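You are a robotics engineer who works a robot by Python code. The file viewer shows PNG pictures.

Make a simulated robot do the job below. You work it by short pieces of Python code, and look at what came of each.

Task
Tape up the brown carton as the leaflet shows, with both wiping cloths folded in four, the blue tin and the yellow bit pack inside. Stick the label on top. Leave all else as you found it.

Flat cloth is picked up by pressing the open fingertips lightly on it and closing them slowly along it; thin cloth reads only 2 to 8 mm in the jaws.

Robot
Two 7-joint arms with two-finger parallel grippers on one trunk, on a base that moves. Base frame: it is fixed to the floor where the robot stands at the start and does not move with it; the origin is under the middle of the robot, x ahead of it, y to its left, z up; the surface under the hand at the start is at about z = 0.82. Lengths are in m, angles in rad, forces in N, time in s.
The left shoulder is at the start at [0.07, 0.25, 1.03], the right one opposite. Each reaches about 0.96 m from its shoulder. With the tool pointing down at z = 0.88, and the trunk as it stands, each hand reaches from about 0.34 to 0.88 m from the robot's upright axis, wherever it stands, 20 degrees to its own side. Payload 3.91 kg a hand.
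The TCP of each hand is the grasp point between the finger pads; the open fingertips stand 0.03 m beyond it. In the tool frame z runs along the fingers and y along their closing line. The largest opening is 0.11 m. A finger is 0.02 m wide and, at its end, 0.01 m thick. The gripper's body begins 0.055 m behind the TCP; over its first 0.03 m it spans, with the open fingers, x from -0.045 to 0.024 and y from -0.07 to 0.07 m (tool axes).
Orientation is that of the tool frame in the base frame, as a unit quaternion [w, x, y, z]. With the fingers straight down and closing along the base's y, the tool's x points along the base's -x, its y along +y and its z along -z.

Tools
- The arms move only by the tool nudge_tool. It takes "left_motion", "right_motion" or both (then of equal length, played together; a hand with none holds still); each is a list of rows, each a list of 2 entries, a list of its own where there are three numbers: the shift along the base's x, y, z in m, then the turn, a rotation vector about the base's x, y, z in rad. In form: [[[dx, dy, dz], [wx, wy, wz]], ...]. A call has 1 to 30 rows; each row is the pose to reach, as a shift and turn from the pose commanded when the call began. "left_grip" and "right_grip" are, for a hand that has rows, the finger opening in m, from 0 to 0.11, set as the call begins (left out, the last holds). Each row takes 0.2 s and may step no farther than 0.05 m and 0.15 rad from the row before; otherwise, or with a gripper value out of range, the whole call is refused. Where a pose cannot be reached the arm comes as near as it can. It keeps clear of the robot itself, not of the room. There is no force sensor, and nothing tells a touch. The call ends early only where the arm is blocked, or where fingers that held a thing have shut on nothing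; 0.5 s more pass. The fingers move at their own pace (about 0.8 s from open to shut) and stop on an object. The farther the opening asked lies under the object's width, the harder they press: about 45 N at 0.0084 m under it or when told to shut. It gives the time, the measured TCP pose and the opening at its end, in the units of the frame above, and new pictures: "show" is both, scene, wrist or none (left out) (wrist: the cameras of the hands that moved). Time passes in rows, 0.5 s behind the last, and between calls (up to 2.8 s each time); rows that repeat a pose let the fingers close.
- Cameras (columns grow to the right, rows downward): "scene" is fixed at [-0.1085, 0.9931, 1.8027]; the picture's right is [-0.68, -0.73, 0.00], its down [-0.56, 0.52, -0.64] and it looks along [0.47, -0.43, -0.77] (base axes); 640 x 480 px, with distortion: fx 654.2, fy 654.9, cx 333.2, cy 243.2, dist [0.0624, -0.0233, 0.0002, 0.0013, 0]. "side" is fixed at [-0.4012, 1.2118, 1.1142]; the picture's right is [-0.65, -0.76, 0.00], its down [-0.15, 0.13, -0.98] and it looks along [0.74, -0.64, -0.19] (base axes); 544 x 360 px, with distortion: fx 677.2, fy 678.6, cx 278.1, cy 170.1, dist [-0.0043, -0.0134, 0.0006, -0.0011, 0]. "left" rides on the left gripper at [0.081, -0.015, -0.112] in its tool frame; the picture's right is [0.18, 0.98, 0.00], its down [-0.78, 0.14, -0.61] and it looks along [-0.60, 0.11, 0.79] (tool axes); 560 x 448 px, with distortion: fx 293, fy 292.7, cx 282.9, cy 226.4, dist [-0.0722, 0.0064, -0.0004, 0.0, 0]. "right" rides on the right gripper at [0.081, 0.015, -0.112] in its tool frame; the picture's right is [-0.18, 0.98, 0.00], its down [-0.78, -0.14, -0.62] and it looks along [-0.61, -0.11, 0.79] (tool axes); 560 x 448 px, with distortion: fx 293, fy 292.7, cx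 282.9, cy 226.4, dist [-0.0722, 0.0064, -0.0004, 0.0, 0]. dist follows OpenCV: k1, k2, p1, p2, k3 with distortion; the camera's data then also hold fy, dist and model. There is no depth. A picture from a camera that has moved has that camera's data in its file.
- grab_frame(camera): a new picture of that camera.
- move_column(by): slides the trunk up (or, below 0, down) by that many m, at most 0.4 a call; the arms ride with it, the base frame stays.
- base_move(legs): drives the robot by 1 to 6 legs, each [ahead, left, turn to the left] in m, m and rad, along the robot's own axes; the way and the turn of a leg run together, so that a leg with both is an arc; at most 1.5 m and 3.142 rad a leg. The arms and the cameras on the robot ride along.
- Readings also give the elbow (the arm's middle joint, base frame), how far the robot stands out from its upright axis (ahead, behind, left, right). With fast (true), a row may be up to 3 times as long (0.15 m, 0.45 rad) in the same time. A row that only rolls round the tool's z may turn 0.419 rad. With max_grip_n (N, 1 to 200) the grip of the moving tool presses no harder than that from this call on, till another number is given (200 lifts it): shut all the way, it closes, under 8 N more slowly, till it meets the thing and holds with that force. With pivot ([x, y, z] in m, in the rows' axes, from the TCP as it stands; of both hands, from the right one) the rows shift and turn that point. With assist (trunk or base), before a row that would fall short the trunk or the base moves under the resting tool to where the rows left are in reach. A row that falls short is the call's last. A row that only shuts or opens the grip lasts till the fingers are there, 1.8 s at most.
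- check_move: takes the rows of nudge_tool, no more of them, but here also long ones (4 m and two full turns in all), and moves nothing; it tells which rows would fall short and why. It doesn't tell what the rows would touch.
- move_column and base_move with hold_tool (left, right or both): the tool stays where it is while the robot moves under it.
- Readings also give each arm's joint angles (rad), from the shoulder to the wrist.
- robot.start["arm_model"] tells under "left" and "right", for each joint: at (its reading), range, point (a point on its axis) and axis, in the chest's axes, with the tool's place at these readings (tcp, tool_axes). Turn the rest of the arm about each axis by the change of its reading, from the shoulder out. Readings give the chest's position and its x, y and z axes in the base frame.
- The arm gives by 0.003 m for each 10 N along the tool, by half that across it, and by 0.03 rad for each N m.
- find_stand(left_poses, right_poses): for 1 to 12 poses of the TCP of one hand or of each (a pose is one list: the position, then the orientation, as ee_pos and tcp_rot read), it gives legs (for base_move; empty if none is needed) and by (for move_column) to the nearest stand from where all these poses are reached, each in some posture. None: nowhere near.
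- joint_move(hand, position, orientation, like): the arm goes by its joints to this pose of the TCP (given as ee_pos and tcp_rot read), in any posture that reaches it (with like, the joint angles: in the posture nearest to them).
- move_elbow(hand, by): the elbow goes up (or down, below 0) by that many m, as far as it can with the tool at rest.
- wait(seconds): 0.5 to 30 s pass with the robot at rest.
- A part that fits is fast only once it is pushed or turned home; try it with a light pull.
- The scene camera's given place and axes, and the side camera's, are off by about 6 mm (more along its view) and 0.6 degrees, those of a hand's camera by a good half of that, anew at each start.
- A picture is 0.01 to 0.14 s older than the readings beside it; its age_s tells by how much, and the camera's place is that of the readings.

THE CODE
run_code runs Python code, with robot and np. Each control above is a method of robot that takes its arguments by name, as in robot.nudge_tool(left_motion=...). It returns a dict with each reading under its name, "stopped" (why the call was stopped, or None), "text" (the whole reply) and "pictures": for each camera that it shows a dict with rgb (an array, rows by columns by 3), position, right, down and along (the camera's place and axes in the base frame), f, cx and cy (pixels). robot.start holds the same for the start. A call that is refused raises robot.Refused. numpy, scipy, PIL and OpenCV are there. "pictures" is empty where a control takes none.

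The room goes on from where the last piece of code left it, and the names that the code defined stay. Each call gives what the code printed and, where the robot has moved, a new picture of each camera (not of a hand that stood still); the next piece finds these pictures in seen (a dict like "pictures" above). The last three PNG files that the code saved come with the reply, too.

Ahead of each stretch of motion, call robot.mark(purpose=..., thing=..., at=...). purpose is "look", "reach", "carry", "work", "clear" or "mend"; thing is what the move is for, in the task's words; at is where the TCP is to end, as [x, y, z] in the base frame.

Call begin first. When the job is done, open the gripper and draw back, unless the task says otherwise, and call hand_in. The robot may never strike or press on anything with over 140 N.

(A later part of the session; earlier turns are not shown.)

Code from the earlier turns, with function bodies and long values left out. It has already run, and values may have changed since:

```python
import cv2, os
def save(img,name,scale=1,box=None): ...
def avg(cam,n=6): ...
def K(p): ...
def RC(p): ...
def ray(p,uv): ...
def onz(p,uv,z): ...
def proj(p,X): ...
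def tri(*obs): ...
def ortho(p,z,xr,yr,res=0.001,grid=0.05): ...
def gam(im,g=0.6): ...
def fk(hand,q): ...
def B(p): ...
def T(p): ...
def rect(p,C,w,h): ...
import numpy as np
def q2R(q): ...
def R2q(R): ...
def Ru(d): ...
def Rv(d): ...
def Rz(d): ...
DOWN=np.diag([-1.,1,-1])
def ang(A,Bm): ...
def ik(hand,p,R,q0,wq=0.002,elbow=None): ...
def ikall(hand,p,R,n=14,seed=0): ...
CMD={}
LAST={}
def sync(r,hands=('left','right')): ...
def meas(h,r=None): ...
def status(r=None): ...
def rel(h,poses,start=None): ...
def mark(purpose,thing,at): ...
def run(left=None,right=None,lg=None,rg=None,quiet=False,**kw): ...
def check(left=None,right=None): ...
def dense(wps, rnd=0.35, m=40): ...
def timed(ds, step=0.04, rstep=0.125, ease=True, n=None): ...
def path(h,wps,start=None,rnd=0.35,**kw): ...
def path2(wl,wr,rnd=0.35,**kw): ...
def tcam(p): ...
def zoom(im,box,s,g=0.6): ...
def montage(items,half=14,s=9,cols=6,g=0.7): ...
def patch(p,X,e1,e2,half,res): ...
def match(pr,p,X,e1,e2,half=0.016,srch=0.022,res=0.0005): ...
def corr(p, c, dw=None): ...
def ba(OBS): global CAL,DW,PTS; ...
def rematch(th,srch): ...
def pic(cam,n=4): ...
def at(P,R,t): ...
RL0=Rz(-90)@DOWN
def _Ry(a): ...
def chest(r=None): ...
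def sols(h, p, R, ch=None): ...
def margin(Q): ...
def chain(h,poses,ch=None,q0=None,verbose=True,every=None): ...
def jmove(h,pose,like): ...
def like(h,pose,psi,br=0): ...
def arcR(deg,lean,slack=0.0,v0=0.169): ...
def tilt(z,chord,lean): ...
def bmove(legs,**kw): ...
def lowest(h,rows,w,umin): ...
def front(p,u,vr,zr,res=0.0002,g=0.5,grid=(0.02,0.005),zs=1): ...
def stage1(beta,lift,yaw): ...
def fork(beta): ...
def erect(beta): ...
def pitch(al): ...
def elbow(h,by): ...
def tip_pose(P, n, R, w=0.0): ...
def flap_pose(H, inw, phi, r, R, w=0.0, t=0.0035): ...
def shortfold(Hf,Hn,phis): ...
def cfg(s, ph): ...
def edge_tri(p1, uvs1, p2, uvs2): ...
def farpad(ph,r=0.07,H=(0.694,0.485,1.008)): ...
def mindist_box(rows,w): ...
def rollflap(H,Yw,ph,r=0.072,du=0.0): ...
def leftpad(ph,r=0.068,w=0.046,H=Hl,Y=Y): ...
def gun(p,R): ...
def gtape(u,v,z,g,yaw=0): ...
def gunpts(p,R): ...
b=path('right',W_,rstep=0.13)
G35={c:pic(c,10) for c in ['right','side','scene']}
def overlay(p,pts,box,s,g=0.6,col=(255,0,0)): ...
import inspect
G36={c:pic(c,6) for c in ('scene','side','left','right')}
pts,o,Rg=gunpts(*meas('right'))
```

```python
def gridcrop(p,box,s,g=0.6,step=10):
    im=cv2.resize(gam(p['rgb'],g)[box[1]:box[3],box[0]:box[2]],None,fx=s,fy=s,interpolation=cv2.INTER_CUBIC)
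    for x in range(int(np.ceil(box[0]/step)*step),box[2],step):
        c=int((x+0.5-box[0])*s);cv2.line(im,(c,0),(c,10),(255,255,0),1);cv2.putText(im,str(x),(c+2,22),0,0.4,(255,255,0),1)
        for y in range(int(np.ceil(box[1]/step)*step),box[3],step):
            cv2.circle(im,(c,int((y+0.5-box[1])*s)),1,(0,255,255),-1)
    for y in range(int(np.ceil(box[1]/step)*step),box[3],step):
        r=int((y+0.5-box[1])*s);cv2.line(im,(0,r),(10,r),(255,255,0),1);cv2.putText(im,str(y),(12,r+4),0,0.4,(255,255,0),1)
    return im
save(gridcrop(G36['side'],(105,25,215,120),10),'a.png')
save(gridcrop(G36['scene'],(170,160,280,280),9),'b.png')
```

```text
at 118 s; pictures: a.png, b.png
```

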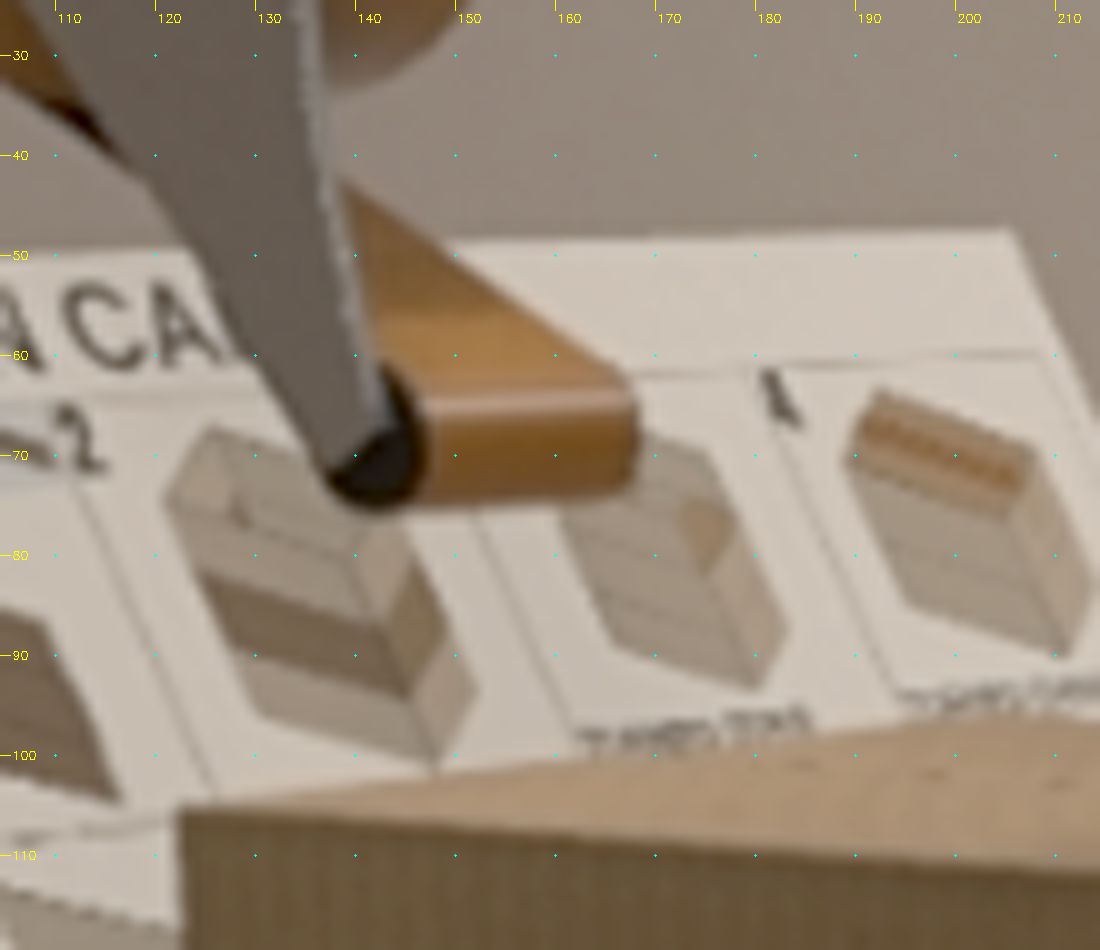

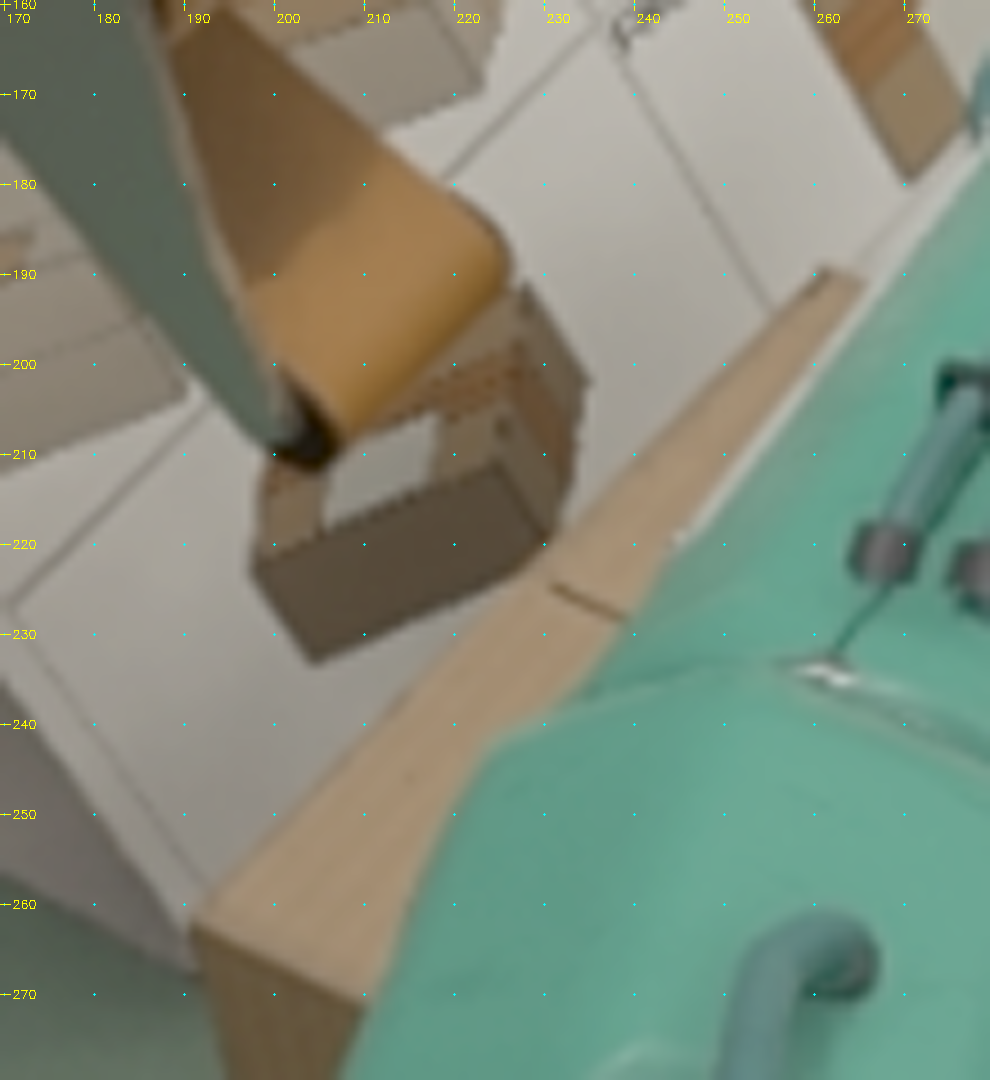

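```python
S,C=G36['side'],G36['scene']
print('roller L face',tri((S,(141.7,68.2)),(C,(201.3,205.7))))
print('far left corner',tri((S,(122.2,105.2)),(C,(191.0,262.3))))
print('far right corner',tri((S,(205.5,96.2)),(C,(261.3,189.0))))
print('seam far',onz(C,(230.5,224.5),1.0155))
def rollerpts(c0,hw=0.025,r=0.012):
    return np.array([c0+np.array([r*np.cos(t),s*hw,r*np.sin(t)]) for t in np.arange(0,6.28,0.25) for s in(-1,1)])
X=tri((S,(141.7,68.2)),(C,(201.3,205.7)))[0]
c0=X-np.array([0,0.025,0])
save(np.hstack([overlay(S,rollerpts(c0),(120,45,180,90),10),overlay(C,rollerpts(c0),(185,175,245,220),10)]),'a.png')
save(gridcrop(G36['side'],(255,90,360,135),10),'b.png')
save(gridcrop(G36['scene'],(325,225,420,350),8),'c.png')
```

```text
roller L face (array([0.7036, 0.4897, 1.062 ]), [0.0002, 0.0002])
far left corner (array([0.6787, 0.5586, 1.012 ]), [0.0006, 0.0006])
far right corner (array([0.6761, 0.3712, 1.0112]), [0.0017, 0.0017])
seam far [0.671  0.4668 1.0155]
at 118 s; pictures: a.png, b.png, c.png
```

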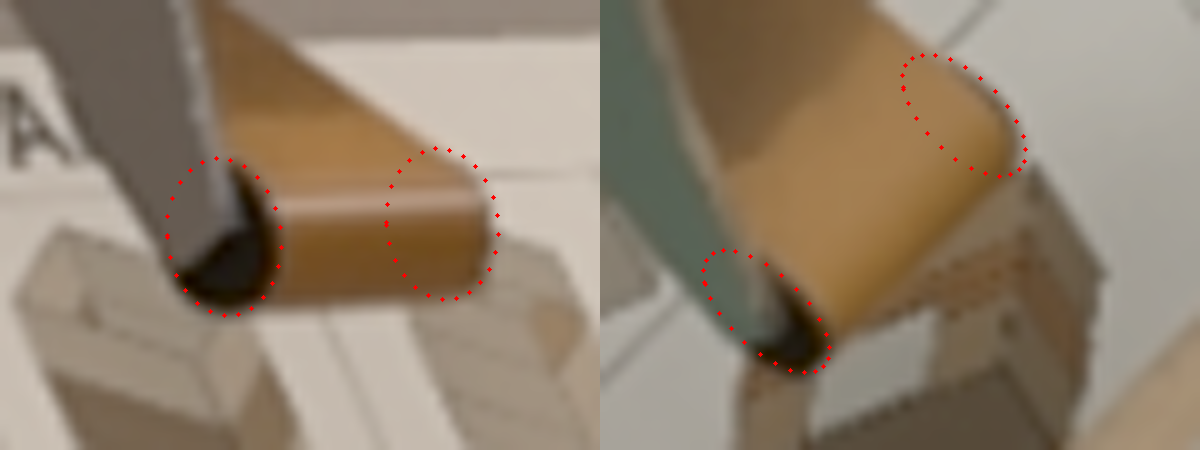

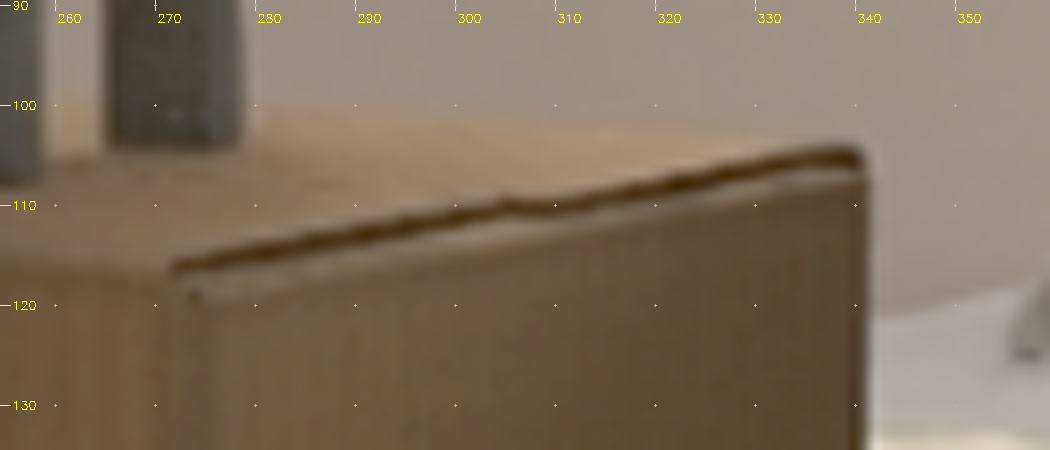

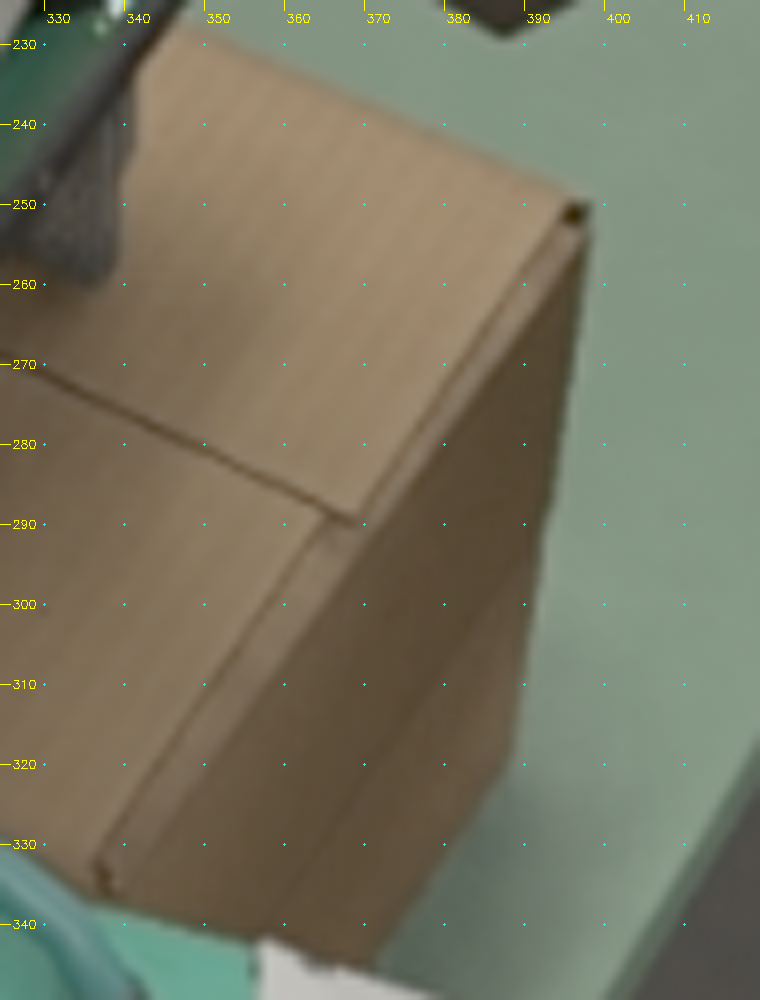

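```python
print('near right',tri((S,(341.2,107.3)),(C,(398.3,252))))
print('near left',tri((S,(274.5,119.5)),(C,(338.8,338))))
print('seam near',tri((S,(305.5,109.5)),(C,(369,289.8))))
for z in (1.012,): print(onz(C,(230.5,224.5),z),onz(C,(369,289.8),z),onz(C,(330,271),z))
p,R=meas('right')
pts,o,Rg=gunpts(p,R)
hp=np.array([o+Rg@[a,0.028+db,c] for a in np.arange(-0.165,-0.293,-0.021) for db in(-0.011,0.011) for c in (-0.016,0.016)])
save(overlay(C,np.vstack([pts,hp]),(110,0,270,230),5),'a.png')
Rr=G36['right']
save(overlay(Rr,hp,(150,0,400,300),3),'b.png')
```

```text
near right (array([0.4173, 0.3708, 1.0068]), [0.0001, 0.0001])
near left (array([0.417 , 0.5547, 1.0077]), [0.0, 0.0])
seam near (array([0.4219, 0.4634, 1.0119]), [0.0026, 0.0026])
[0.6732 0.4645 1.012 ] [0.4196 0.462  1.012 ] [0.4874 0.462  1.012 ]
at 118 s; pictures: a.png, b.png
```

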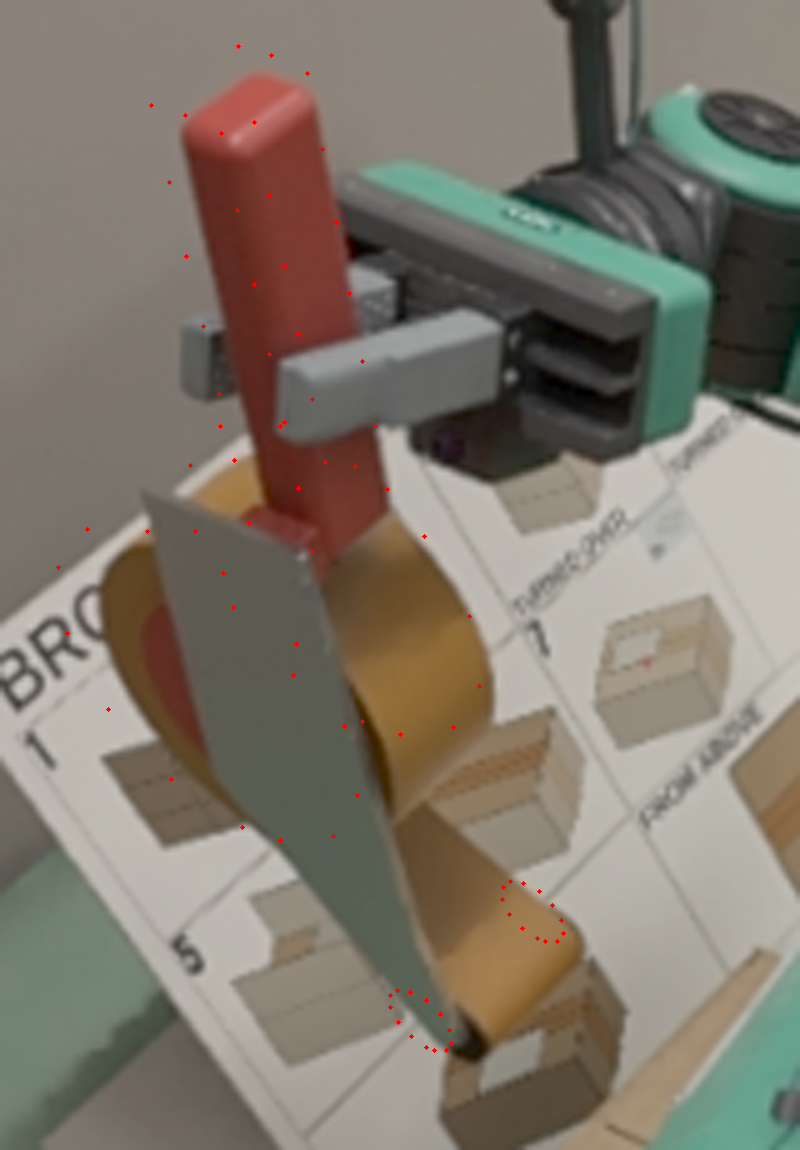

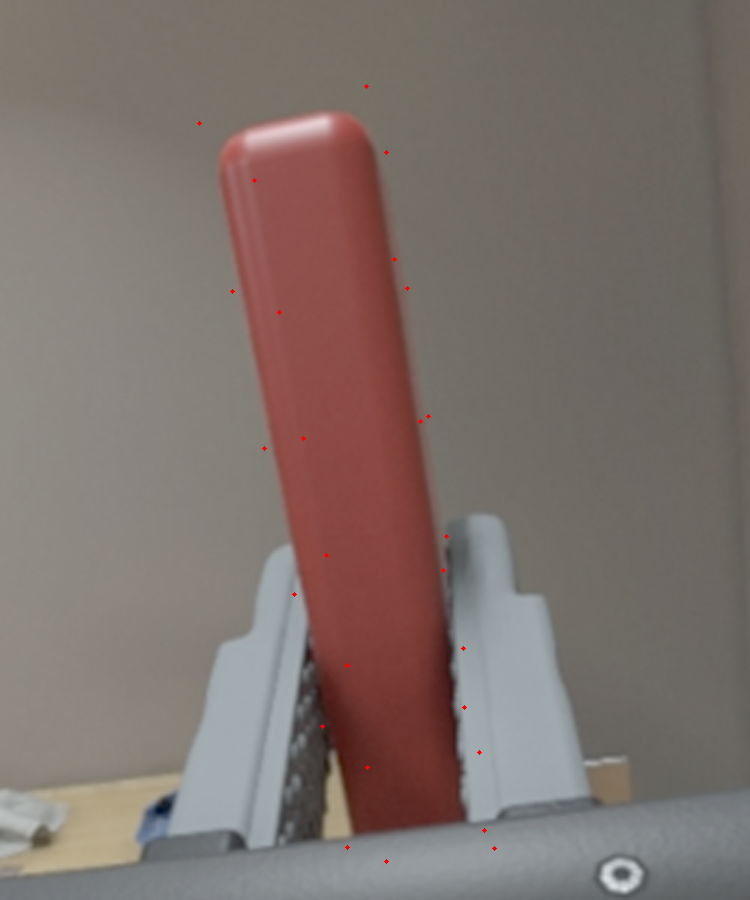

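```python
OFF=np.array([0.0084,-0.002,0.003])
def gt(u,v,z,g,yaw=0.3): 
    q=np.array([u,v,z])+OFF
    return gtape(q[0],q[1],q[2],g,yaw)
VS=0.4645
rows=[gt(0.703,VS,1.035,0),gt(0.702,VS,1.0,0),gt(0.700,VS,0.972,0),gt(0.696,VS,0.961,0),gt(0.690,VS,0.959,0),gt(0.686,VS,0.959,0)]
print(check(None,rows))
mark('work','tape gun: stick tape end on the far end wall',rows[-1][0])
r=run(None,rows)
```

```text
every row is in reach
{'stopped': None, 'text': 'every row is in reach', 'every row is in reach': '', 'pictures': {}}
t 119.9 stopped: None base [-0.0509  0.4158] 0.09 chest z 1.2307
  left [0.494  0.4605 1.0393] err [-1.  -0.5  6.8] rot [ 0.3  0.2 -0.4] w 0.0456 q [ 1.9   0.37 -1.97  1.78  1.82 -1.25  1.34] elb [0.38 0.79 1.35]
  right [0.7229 0.4549 1.1736] err [ 0.5  0.7 -0.4] rot [-0.1 -2.  -0.3] w 0.0219 q [ 1.06  0.07 -0.57  0.84  2.39 -1.16  1.62] elb [0.38 0.15 1.05]
at 120 s; pictures: scene, right, side
```

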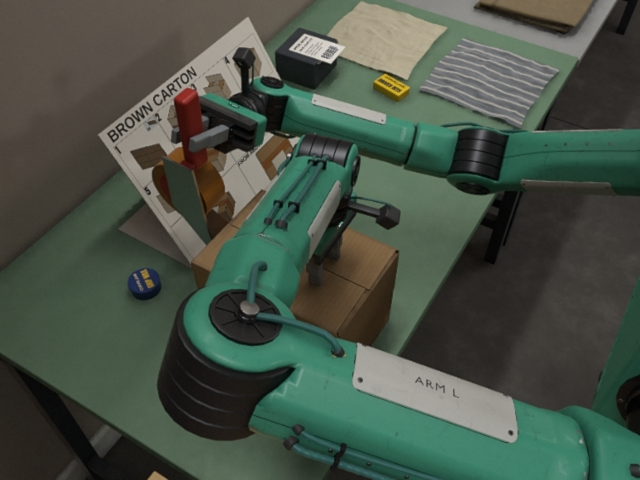

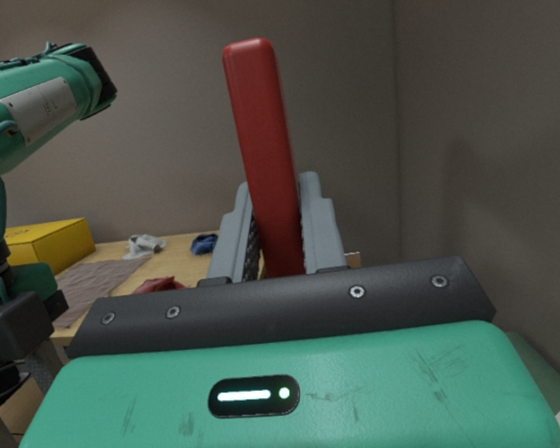

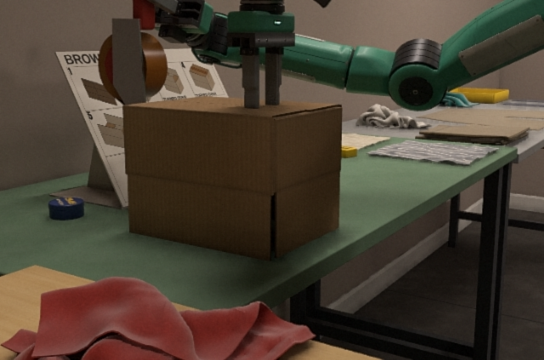

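```python
rows=[gt(0.686,VS,0.972,0),gt(0.686,VS,0.988,0),gt(0.686,VS,1.002,0),gt(0.685,VS,1.012,0),gt(0.681,VS,1.019,0),gt(0.674,VS,1.022,0),gt(0.662,VS,1.022,1),gt(0.643,VS-0.0003,1.022,2),gt(0.622,VS-0.0005,1.022,3),gt(0.602,VS-0.0007,1.022,4),gt(0.588,VS-0.001,1.022,5)]
print(check(None,rows)['text'])
mark('work','tape gun: lay tape along the bottom seam',rows[-1][0])
r=run(None,rows)
G37={c:pic(c,4) for c in ('scene','side')}
save(gridcrop(G37['scene'],(170,130,330,300),6,step=20),'a.png')
save(gridcrop(G37['side'],(105,20,300,140),6,step=20),'b.png')
```

```text
every row is in reach
every row is in reach
t 122.5 stopped: None base [-0.0509  0.4158] 0.09 chest z 1.2307
  left [0.494  0.4604 1.0393] err [-1.  -0.6  6.8] rot [ 0.3 -0.  -0.4] w 0.0456 q [ 1.9   0.37 -1.98  1.78  1.82 -1.25  1.34] elb [0.38 0.79 1.35]
  right [0.6036 0.4537 1.2421] err [-2.3  0.7  3.5] rot [-0.1 -0.2 -0.2] w 0.0219 q [ 0.93  0.25 -0.64  1.47  2.34 -0.85  1.86] elb [0.34 0.08 1.01]
at 123 s; pictures: scene, right, side, a.png, b.png
```

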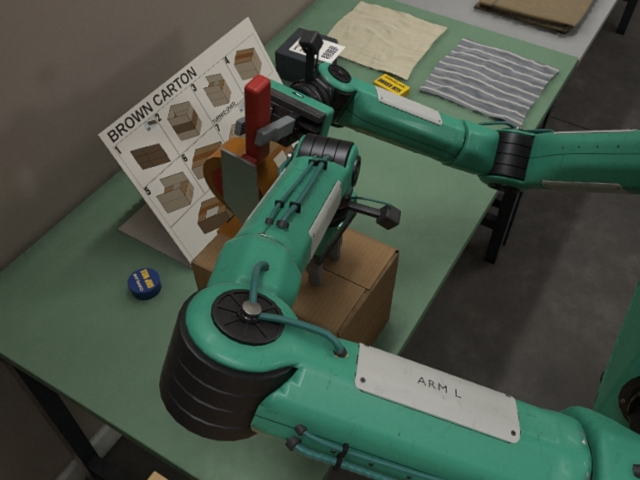

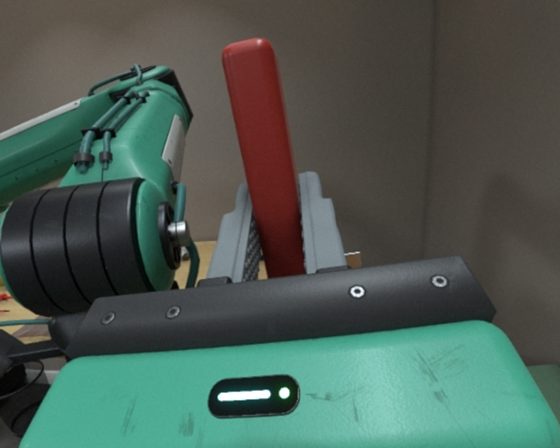

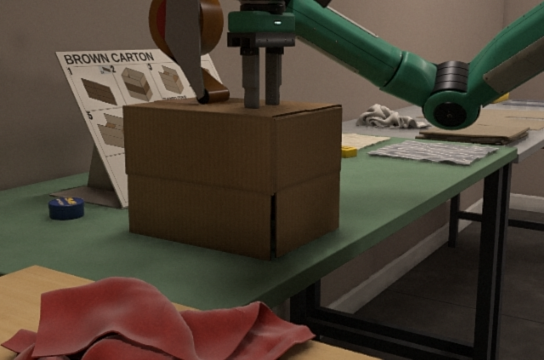

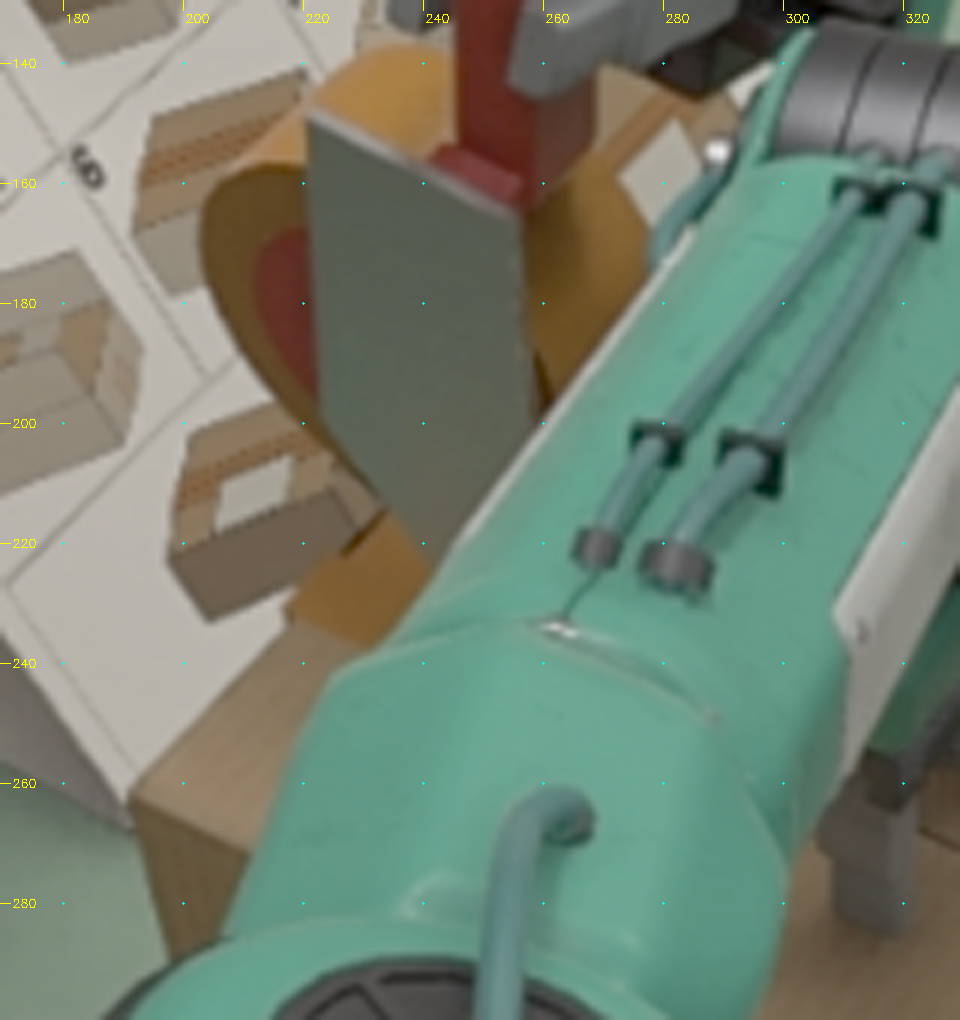

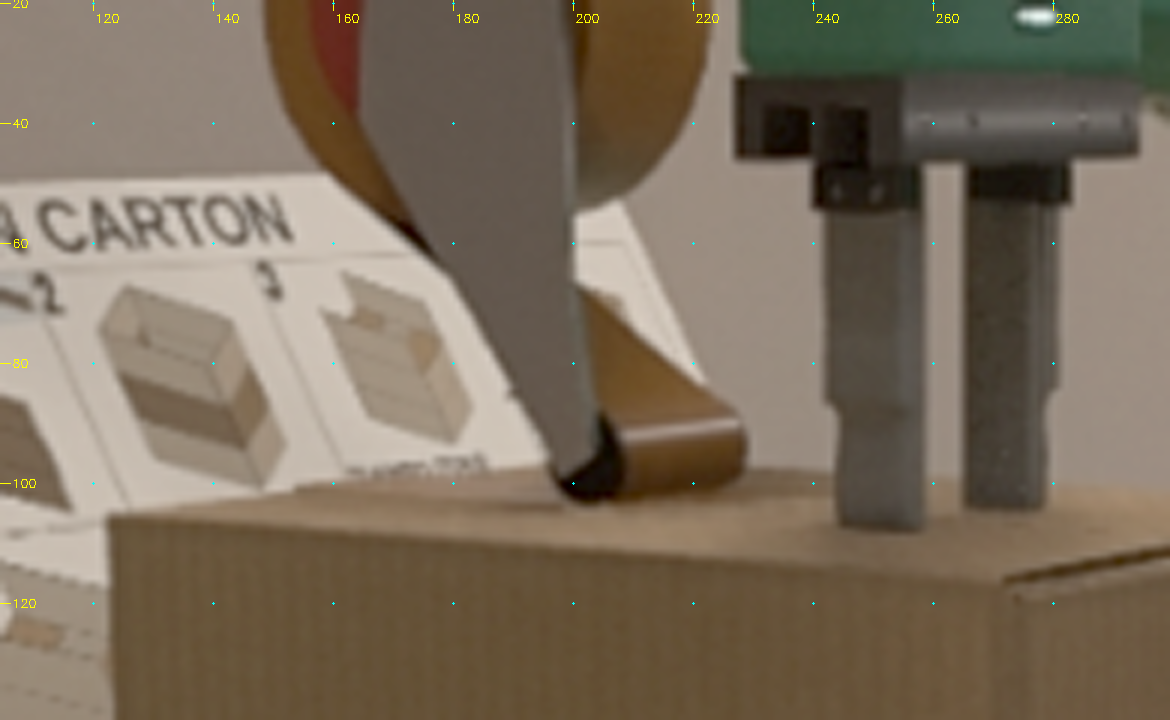

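```python
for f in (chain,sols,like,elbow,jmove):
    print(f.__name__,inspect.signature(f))
def tape_rows(u0,g0,un=0.417,zt=1.012,zs=1.0075,vs0=0.4635,vs1=0.462,G=60):
    rows=[]
    us=np.linspace(u0,un+0.012,9)[1:]
    for i,u in enumerate(us):
        f=(i+1)/8;g=g0+(G-10-g0)*f
        rows.append(gt(u,vs0+(vs1-vs0)*f,zt+0.0118-0.002-0.004*f,g))
    for du,z,g in [(0.002,zt+0.005,G-6),(-0.005,zt-0.002,G-2),(-0.007,zt-0.012,G),(-0.007,zt-0.026,G),(-0.007,zt-0.04,G),(-0.007,zt-0.053,G)]:
        rows.append(gt(un+du,vs1,z,g))
    return rows
TR=tape_rows(0.588,5)
cut=[gt(0.410,0.462,0.959,g) for g in (53,46,39,32,25)]
for d in (0,0.1,0.15,0.2,0.25):
    ps=[(p+np.array([d,0,0]),R) for p,R in [CMD['right']]+TR+cut]
    print('shift',d)
    try:
        print(chain('right',ps[::3]))
    except Exception as e: print(e)
```

```text
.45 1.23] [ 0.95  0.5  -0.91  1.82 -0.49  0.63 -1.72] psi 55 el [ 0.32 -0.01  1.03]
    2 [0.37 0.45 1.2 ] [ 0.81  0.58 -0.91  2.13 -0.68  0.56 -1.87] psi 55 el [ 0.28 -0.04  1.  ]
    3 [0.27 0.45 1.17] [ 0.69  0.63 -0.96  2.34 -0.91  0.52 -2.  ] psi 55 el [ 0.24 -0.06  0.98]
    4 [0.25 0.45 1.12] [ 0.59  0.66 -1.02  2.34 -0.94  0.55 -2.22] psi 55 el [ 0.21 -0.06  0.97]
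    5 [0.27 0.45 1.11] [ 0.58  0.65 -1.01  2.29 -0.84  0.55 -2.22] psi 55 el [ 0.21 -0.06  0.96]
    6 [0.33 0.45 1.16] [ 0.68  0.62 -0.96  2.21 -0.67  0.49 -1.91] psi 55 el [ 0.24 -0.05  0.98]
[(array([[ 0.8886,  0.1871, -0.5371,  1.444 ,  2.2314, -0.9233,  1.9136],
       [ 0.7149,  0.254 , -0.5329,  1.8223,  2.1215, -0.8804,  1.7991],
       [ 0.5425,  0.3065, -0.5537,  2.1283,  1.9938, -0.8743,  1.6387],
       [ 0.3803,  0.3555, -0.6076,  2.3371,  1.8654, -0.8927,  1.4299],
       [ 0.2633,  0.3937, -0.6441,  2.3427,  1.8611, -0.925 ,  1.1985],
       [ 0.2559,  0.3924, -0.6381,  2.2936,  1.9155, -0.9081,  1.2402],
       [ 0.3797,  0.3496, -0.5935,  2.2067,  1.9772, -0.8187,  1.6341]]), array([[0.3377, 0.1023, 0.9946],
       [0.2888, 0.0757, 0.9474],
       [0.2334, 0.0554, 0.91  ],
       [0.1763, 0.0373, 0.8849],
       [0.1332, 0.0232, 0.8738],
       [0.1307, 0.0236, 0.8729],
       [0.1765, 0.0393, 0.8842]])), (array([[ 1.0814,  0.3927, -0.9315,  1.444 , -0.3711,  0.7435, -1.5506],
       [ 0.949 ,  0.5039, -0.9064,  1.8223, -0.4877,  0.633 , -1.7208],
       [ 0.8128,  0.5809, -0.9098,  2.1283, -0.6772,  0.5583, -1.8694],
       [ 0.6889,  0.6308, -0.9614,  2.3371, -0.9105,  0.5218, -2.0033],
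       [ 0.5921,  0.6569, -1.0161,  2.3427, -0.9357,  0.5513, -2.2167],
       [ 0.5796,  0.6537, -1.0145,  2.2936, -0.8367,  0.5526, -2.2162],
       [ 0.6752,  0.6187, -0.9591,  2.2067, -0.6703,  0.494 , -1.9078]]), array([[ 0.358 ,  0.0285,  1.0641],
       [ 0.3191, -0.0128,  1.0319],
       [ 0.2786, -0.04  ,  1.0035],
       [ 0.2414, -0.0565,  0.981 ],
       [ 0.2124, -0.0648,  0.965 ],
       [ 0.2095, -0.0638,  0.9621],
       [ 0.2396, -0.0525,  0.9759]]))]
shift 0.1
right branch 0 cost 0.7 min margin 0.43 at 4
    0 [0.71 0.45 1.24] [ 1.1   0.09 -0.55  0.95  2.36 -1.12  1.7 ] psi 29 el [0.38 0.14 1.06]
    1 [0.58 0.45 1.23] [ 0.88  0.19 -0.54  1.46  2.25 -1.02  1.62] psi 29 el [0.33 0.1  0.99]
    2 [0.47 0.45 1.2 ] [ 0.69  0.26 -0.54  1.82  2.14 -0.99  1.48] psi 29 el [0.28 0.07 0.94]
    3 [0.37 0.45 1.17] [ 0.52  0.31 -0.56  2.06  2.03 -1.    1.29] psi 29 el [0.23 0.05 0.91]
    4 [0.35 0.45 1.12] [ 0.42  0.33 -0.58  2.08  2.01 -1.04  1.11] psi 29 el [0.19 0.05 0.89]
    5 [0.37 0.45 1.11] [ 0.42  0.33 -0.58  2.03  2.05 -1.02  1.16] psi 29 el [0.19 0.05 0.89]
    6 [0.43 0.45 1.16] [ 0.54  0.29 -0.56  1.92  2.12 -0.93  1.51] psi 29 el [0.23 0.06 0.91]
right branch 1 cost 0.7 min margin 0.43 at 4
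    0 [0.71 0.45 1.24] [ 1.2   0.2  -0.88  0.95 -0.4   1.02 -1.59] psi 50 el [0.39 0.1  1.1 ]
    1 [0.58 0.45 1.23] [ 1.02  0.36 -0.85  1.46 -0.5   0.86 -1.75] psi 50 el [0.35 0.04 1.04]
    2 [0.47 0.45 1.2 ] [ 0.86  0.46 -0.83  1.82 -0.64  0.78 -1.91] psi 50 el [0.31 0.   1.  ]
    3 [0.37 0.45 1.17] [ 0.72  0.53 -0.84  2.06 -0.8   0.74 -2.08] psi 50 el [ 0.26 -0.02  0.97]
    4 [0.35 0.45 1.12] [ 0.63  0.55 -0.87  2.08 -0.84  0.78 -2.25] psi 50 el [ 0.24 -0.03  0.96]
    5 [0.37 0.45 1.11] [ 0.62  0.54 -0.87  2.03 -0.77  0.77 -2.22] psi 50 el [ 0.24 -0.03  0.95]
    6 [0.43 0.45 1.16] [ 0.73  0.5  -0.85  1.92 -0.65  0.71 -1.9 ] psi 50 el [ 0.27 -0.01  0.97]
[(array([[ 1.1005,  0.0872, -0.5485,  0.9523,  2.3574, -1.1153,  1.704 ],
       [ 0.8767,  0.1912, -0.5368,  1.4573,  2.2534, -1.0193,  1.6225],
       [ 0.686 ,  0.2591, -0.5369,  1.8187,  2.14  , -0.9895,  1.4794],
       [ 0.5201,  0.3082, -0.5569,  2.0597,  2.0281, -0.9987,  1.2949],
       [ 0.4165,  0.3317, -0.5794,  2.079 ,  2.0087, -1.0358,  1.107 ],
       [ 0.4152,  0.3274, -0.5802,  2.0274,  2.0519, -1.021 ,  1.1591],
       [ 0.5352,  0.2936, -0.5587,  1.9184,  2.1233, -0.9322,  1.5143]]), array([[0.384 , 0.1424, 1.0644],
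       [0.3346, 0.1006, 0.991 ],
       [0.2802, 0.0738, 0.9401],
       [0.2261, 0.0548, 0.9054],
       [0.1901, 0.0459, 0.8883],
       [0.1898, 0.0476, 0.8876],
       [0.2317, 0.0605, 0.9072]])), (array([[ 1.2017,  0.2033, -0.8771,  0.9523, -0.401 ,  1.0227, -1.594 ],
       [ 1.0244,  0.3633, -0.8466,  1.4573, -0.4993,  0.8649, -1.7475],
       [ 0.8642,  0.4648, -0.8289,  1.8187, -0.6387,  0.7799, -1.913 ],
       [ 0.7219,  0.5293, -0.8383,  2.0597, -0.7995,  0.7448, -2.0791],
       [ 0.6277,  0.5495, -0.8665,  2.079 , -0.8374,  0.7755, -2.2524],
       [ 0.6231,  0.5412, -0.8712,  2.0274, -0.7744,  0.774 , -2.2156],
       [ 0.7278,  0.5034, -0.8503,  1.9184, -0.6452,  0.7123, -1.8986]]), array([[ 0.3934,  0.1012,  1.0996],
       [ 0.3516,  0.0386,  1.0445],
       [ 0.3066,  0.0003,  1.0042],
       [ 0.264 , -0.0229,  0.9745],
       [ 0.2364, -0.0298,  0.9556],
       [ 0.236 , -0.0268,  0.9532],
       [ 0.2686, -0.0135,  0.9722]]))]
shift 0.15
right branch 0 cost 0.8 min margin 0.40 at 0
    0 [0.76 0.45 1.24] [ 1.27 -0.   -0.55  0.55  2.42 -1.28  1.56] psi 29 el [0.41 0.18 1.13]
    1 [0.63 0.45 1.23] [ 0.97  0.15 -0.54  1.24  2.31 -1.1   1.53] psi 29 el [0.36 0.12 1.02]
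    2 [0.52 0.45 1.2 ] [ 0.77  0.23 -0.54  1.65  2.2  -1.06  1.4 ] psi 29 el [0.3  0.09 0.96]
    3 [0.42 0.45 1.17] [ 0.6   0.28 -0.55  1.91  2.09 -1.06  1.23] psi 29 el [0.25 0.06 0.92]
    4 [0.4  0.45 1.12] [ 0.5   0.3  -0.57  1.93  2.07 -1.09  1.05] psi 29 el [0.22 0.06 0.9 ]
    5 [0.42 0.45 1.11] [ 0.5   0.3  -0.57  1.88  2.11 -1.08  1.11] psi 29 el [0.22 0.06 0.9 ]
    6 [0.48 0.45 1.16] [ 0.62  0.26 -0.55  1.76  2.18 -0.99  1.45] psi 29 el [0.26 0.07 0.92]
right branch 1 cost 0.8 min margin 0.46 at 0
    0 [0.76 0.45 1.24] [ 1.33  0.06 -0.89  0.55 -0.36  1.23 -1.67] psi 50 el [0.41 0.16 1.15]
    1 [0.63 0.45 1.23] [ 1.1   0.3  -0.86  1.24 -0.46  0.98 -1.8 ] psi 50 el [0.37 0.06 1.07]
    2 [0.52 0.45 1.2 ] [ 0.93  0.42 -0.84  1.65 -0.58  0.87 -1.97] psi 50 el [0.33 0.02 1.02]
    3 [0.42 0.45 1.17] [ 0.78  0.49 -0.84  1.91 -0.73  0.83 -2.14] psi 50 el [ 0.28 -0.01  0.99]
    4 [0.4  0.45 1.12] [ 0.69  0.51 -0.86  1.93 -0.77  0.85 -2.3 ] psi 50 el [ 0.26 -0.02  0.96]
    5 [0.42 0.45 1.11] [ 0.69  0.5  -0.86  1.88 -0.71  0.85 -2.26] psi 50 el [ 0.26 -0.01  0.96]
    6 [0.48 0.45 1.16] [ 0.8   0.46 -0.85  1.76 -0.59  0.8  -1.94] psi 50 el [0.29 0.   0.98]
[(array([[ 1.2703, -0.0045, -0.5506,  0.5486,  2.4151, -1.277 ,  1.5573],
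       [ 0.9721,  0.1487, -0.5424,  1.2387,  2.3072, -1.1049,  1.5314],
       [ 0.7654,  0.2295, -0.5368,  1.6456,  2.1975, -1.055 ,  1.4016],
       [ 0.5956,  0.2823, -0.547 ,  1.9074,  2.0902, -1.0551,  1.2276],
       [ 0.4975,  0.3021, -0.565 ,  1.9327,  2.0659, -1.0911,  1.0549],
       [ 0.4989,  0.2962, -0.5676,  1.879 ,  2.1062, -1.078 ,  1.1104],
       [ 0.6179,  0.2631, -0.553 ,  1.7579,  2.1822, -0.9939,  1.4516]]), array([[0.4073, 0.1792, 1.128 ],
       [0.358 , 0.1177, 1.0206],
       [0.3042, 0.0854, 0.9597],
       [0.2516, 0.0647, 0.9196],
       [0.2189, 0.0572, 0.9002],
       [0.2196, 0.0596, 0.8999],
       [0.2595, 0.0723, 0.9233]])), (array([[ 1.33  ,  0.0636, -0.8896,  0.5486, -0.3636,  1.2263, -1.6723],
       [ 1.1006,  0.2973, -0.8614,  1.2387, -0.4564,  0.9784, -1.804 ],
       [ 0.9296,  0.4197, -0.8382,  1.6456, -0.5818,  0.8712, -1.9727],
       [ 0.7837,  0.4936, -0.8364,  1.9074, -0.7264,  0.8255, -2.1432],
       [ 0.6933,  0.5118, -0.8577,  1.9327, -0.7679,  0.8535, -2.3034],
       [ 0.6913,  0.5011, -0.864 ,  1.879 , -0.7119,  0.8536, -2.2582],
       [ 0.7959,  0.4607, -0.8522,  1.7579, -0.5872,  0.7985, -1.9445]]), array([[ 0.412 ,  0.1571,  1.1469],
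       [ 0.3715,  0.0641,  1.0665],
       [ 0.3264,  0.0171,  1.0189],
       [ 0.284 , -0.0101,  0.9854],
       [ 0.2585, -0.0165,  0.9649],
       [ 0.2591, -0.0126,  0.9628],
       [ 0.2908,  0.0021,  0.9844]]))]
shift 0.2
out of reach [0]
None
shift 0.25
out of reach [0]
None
at 123 s; pictures: none, as the robot has not moved
```

```python
print(check(None,TR+cut)['text'])
print({k:v for k,v in LAST['r'].items() if k not in('text','pictures')})
```

```text
right hand would fall short: row 2, 3, 4, 5, 6, 7, 8, 9, 10, 11, 12, 13, 14, 15, 16, 17, 18, 19 (row 2: the arm would meet the other arm; short by 0.043 m and 0.105 rad; another posture of the arm reaches the last pose; with assist the robot looks for a place from which the rows are in reach)
right hand would fall short: row 2, 3, 4, 5, 6, 7, 8, 9, 10, 11, 12, 13, 14, 15, 16, 17, 18, 19 (row 2: the arm would meet the other arm; short by 0.043 m and 0.105 rad; another posture of the arm reaches the last pose; with assist the robot looks for a place from which the rows are in reach)
{'stopped': None, 'clock': 122.5, 'left_ee_pos': [0.3449, 0.5805, 1.0393], 'left_tcp_rot': [0.0, -0.157, 0.988, 0.003], 'left_gripper_width': 0.0456, 'left_joint angles': [1.899, 0.368, -1.976, 1.782, 1.822, -1.246, 1.337], 'left_elbow': [0.1421, 0.868, 1.3461], 'right_ee_pos': [0.452, 0.6049, 1.2421], 'right_tcp_rot': [0.639, -0.314, -0.482, -0.511], 'right_gripper_width': 0.0219, 'right_joint angles': [0.927, 0.253, -0.635, 1.47, 2.344, -0.848, 1.864], 'right_elbow': [0.3069, 0.1709, 1.0101], "right joints allow a turn about the tool's z of": [1.396, -5.061], 'trunk travel left (down, up)': [-0.666, 0.274], 'robot x, y, heading': [-0.1656, 0.3848, 0.286], 'stands out': [0.72, 0.29, 0.45, 0.42], 'chest position': [-0.1621, 0.3846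, 1.2307], 'chest axes': [[0.9583, 0.2856, -0.0024], [-0.2856, 0.9583, 0.0], [0.0023, 0.0007, 1.0]]}
at 123 s; pictures: scene, side
```

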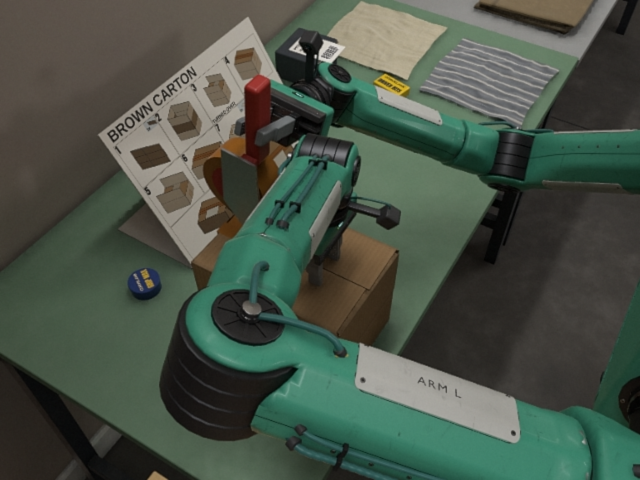

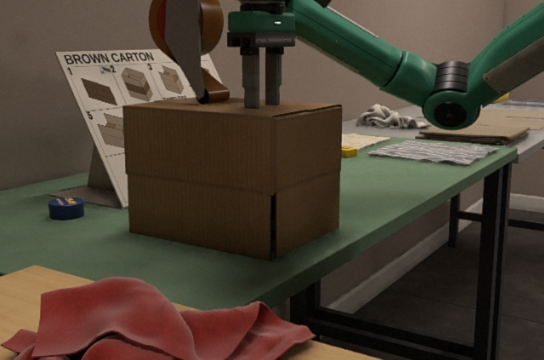

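```python
def tipdown(u,v,zs,R,w,press):
    # lowest fingertip corner rests on plane zs (minus press); tip centre above (u,v)
    cs=np.array([[x,y,0.03] for x in(-0.01,0.01) for y in(-w/2-0.01,-w/2,w/2,w/2+0.01)])
    low=(cs@R.T)[:,2].min();tip=R@np.array([0,0,0.03])
    return (np.array([u-tip[0],v-tip[1],zs-press-low]),R)
RLh=Ru(-20)@Rz(0.5)@RL0
print(RLh[:,2],RLh[:,0])
pl=tipdown(0.535,0.532,1.009,RLh,0.10,0.005)
print(pl)
up=(CMD['left'][0]+np.array([0,0.005,0.025]),CMD['left'][1])
wl=path('left',[up,(pl[0]+np.array([0,0,0.025]),RLh),pl])
print(len(wl),check(wl,None)['text'])
_=chain('left',[CMD['left']]+wl[::4]+[pl])
```

```text
[ 0.     -0.342  -0.9397] [-0.0087  0.9397 -0.342 ]
(array([0.535 , 0.5423, 1.0358]), array([[-0.0087,  1.    ,  0.    ],
       [ 0.9397,  0.0082, -0.342 ],
       [-0.342 , -0.003 , -0.9397]]))
every row is in reach
16 every row is in reach
left branch 0 cost 0.6 min margin 0.64 at 0
    0 [0.5  0.46 1.03] [ 1.84  0.38 -1.92  1.77  1.77 -1.28  1.35] psi 110 el [0.38 0.8  1.32]
    1 [0.5  0.47 1.05] [ 1.87  0.4  -1.91  1.78  1.8  -1.31  1.33] psi 110 el [0.38 0.81 1.33]
    2 [0.51 0.49 1.06] [ 1.82  0.51 -1.84  1.82  1.72 -1.27  0.86] psi 105 el [0.37 0.85 1.32]
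    3 [0.52 0.51 1.06] [ 1.76  0.62 -1.77  1.84  1.7  -1.23  0.31] psi 100 el [0.35 0.88 1.29]
    4 [0.53 0.53 1.06] [ 1.68  0.7  -1.68  1.8   1.76 -1.22 -0.28] psi 95 el [0.33 0.91 1.26]
    5 [0.54 0.54 1.04] [ 1.63  0.72 -1.69  1.77  1.79 -1.18 -0.57] psi 95 el [0.33 0.91 1.25]
left branch 1 cost 46.1 min margin -0.32 at 1
    0 [0.5  0.46 1.03] [ 0.61 -0.71  0.07  1.77  2.29  2.27  2.94] psi -35 el [0.21 0.41 0.99]
    1 [0.5  0.47 1.05] [ 0.66 -0.72  0.09  1.78  2.26  2.31  2.9 ] psi -35 el [0.22 0.4  1.  ]
    2 [0.51 0.49 1.06] [ 0.69 -0.68  0.15  1.82  2.37  2.3   2.45] psi -35 el [0.23 0.42 1.  ]
    3 [0.52 0.51 1.06] [ 0.75 -0.69  0.29  1.84  2.43  2.29  1.92] psi -40 el [0.25 0.42 1.01]
    4 [0.53 0.53 1.06] [ 0.84 -0.68  0.46  1.8   2.45  2.32  1.4 ] psi -45 el [0.27 0.42 1.03]
    5 [0.54 0.54 1.04] [ 0.87 -0.7   0.58  1.77  2.42  2.28  1.12] psi -50 el [0.27 0.42 1.04]
at 123 s; pictures: scene, side
```

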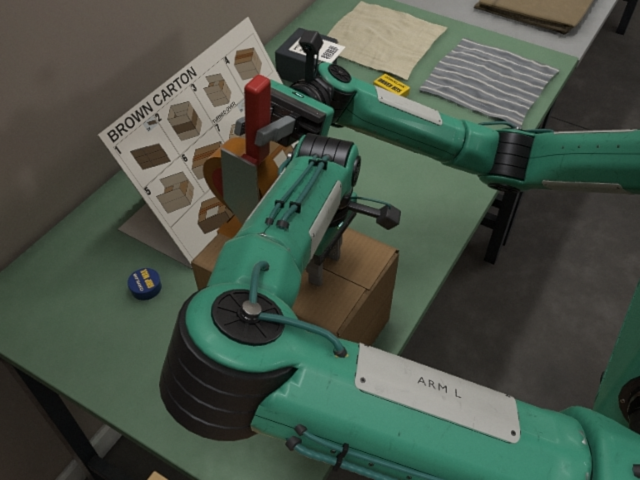

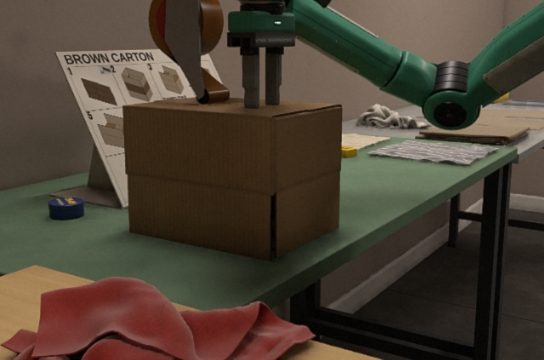

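```python
pl=tipdown(0.52,0.533,1.009,RLh,0.046,0.006)
p0,R0=CMD['left']
wl=path('left',[(p0+np.array([0,0.004,0.022]),R0),(np.array([0.50,0.535,1.066]),Ru(-12)@Rz(-35)@DOWN),(pl[0]+np.array([0,0.004,0.022]),RLh),pl],rstep=0.14)
def handpts(p,R,w=0.046):
    P=[[x,y,z] for x in np.linspace(-0.045,0.03,4) for y in np.linspace(-0.07,0.07,7) for z in(-0.055,-0.085,-0.12)]
    P+=[[x,s*(w/2+y),z] for x in(-0.01,0.01) for s in(-1,1) for y in(0,0.012) for z in(0.03,0,-0.03)]
    P+=[[0.05*np.cos(t),0.05*np.sin(t),z] for t in np.arange(0,6.28,0.6) for z in(-0.15,-0.19,-0.23)]
    P+=[[x,y,z] for x in(0.06,0.1) for y in(-0.035,0.035) for z in(-0.09,-0.14)]
    return p+np.array(P)@R.T
def gunall(p,R):
    pts,o,Rg=gunpts(p,R)
    ex=[o+Rg@[a,b,c] for a in np.arange(-0.16,0.001,0.02) for b in(-0.004,0.02) for c in(-0.031,0.025)]+[o+Rg@[a,b,c] for a in np.arange(-0.29,-0.16,0.02) for b in(0.017,0.039) for c in(-0.016,0.016)]
    return np.vstack([pts,ex])-OFF
from scipy.spatial.distance import cdist
GA=np.vstack([gunall(*CMD['right']),handpts(*CMD['right'],0.022)])
print(len(wl),[round(cdist(handpts(*w),GA).min(),3) for w in wl])
print([round(cdist(handpts(*pl),np.vstack([gunall(*t),handpts(*t,0.022)])).min(),3) for t in TR])
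print(check(wl,None)['text'])
mark('reach','carton: hold it steady by the left flap',pl[0])
r=run(wl,None)
print(check(None,TR+cut)['text'])
```

```text
14 [np.float64(0.005), np.float64(0.014), np.float64(0.025), np.float64(0.034), np.float64(0.04), np.float64(0.045), np.float64(0.047), np.float64(0.045), np.float64(0.043), np.float64(0.041), np.float64(0.037), np.float64(0.033), np.float64(0.03), np.float64(0.028)]
[np.float64(0.026), np.float64(0.026), np.float64(0.026), np.float64(0.027), np.float64(0.028), np.float64(0.03), np.float64(0.029), np.float64(0.036), np.float64(0.044), np.float64(0.053), np.float64(0.057), np.float64(0.059), np.float64(0.062), np.float64(0.064)]
every row is in reach
every row is in reach
t 125.7 stopped: None base [-0.0509  0.4158] 0.09 chest z 1.2315
  left [0.5187 0.5443 1.0417] err [-1.3  1.   7. ] rot [ 0.2 -0.3 -0.3] w 0.0459 q [ 1.71  0.74 -1.78  1.83  1.82 -1.13 -0.55] elb [0.32 0.92 1.27]
  right [0.6034 0.4543 1.2421] err [-2.5  1.3  3.5] rot [-0.1 -0.2 -0.3] w 0.0219 q [ 0.92  0.25 -0.63  1.47  2.34 -0.85  1.86] elb [0.34 0.08 1.01]
every row is in reach
every row is in reach
at 126 s; pictures: scene, left, side
```

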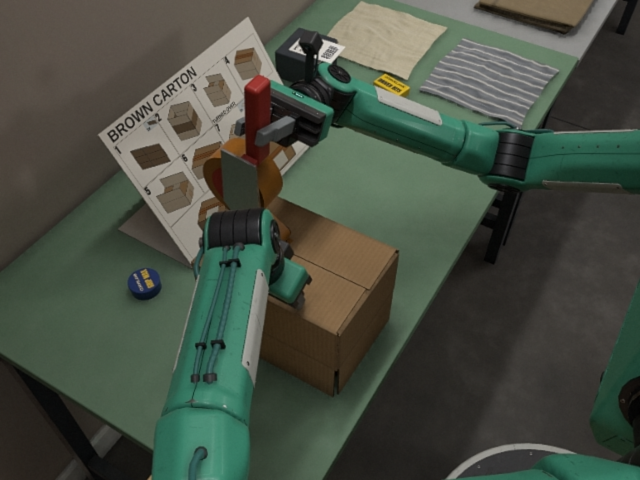

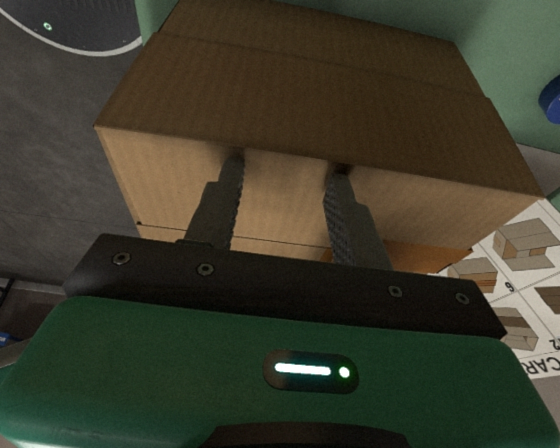

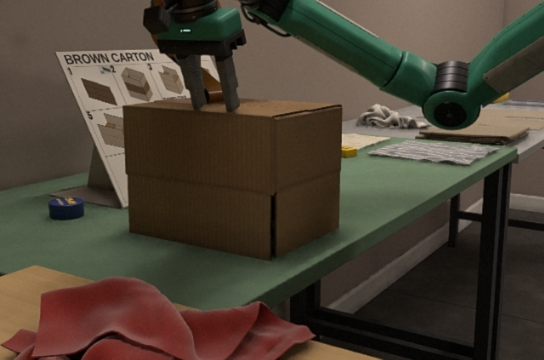

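```python
rows=[]
for i in range(1,9):
    f=i/8
    rows.append(gt(0.588+(0.437-0.588)*f,0.4635-0.0015*f,1.0225-0.002*f,5+47*f))
mark('work','tape gun: lay tape along the bottom seam',rows[-1][0])
r=run(None,rows)
G38={c:pic(c,4) for c in ('scene','side','left')}
save(gridcrop(G38['scene'],(280,180,420,340),6,step=20),'a.png')
save(gridcrop(G38['side'],(240,50,360,140),9,step=10),'b.png')
print(gunpts(*meas('right'))[1])
```

```text
t 127.7 stopped: None base [-0.0509  0.4158] 0.09 chest z 1.2307
  left [0.5188 0.5441 1.0416] err [-1.2  0.8  6.9] rot [ 0.3 -0.2 -0.3] w 0.0459 q [ 1.72  0.74 -1.78  1.83  1.82 -1.13 -0.55] elb [0.32 0.92 1.27]
  right [0.2938 0.4516 1.1784] err [-1.9  0.9  2.3] rot [ 0.  -1.6 -0.2] w 0.0219 q [ 0.52  0.45 -0.7   2.3   1.98 -0.77  1.39] elb [0.22 0.   0.92]
[0.4476 0.4605 1.0299]
at 128 s; pictures: scene, right, side, a.png, b.png
```

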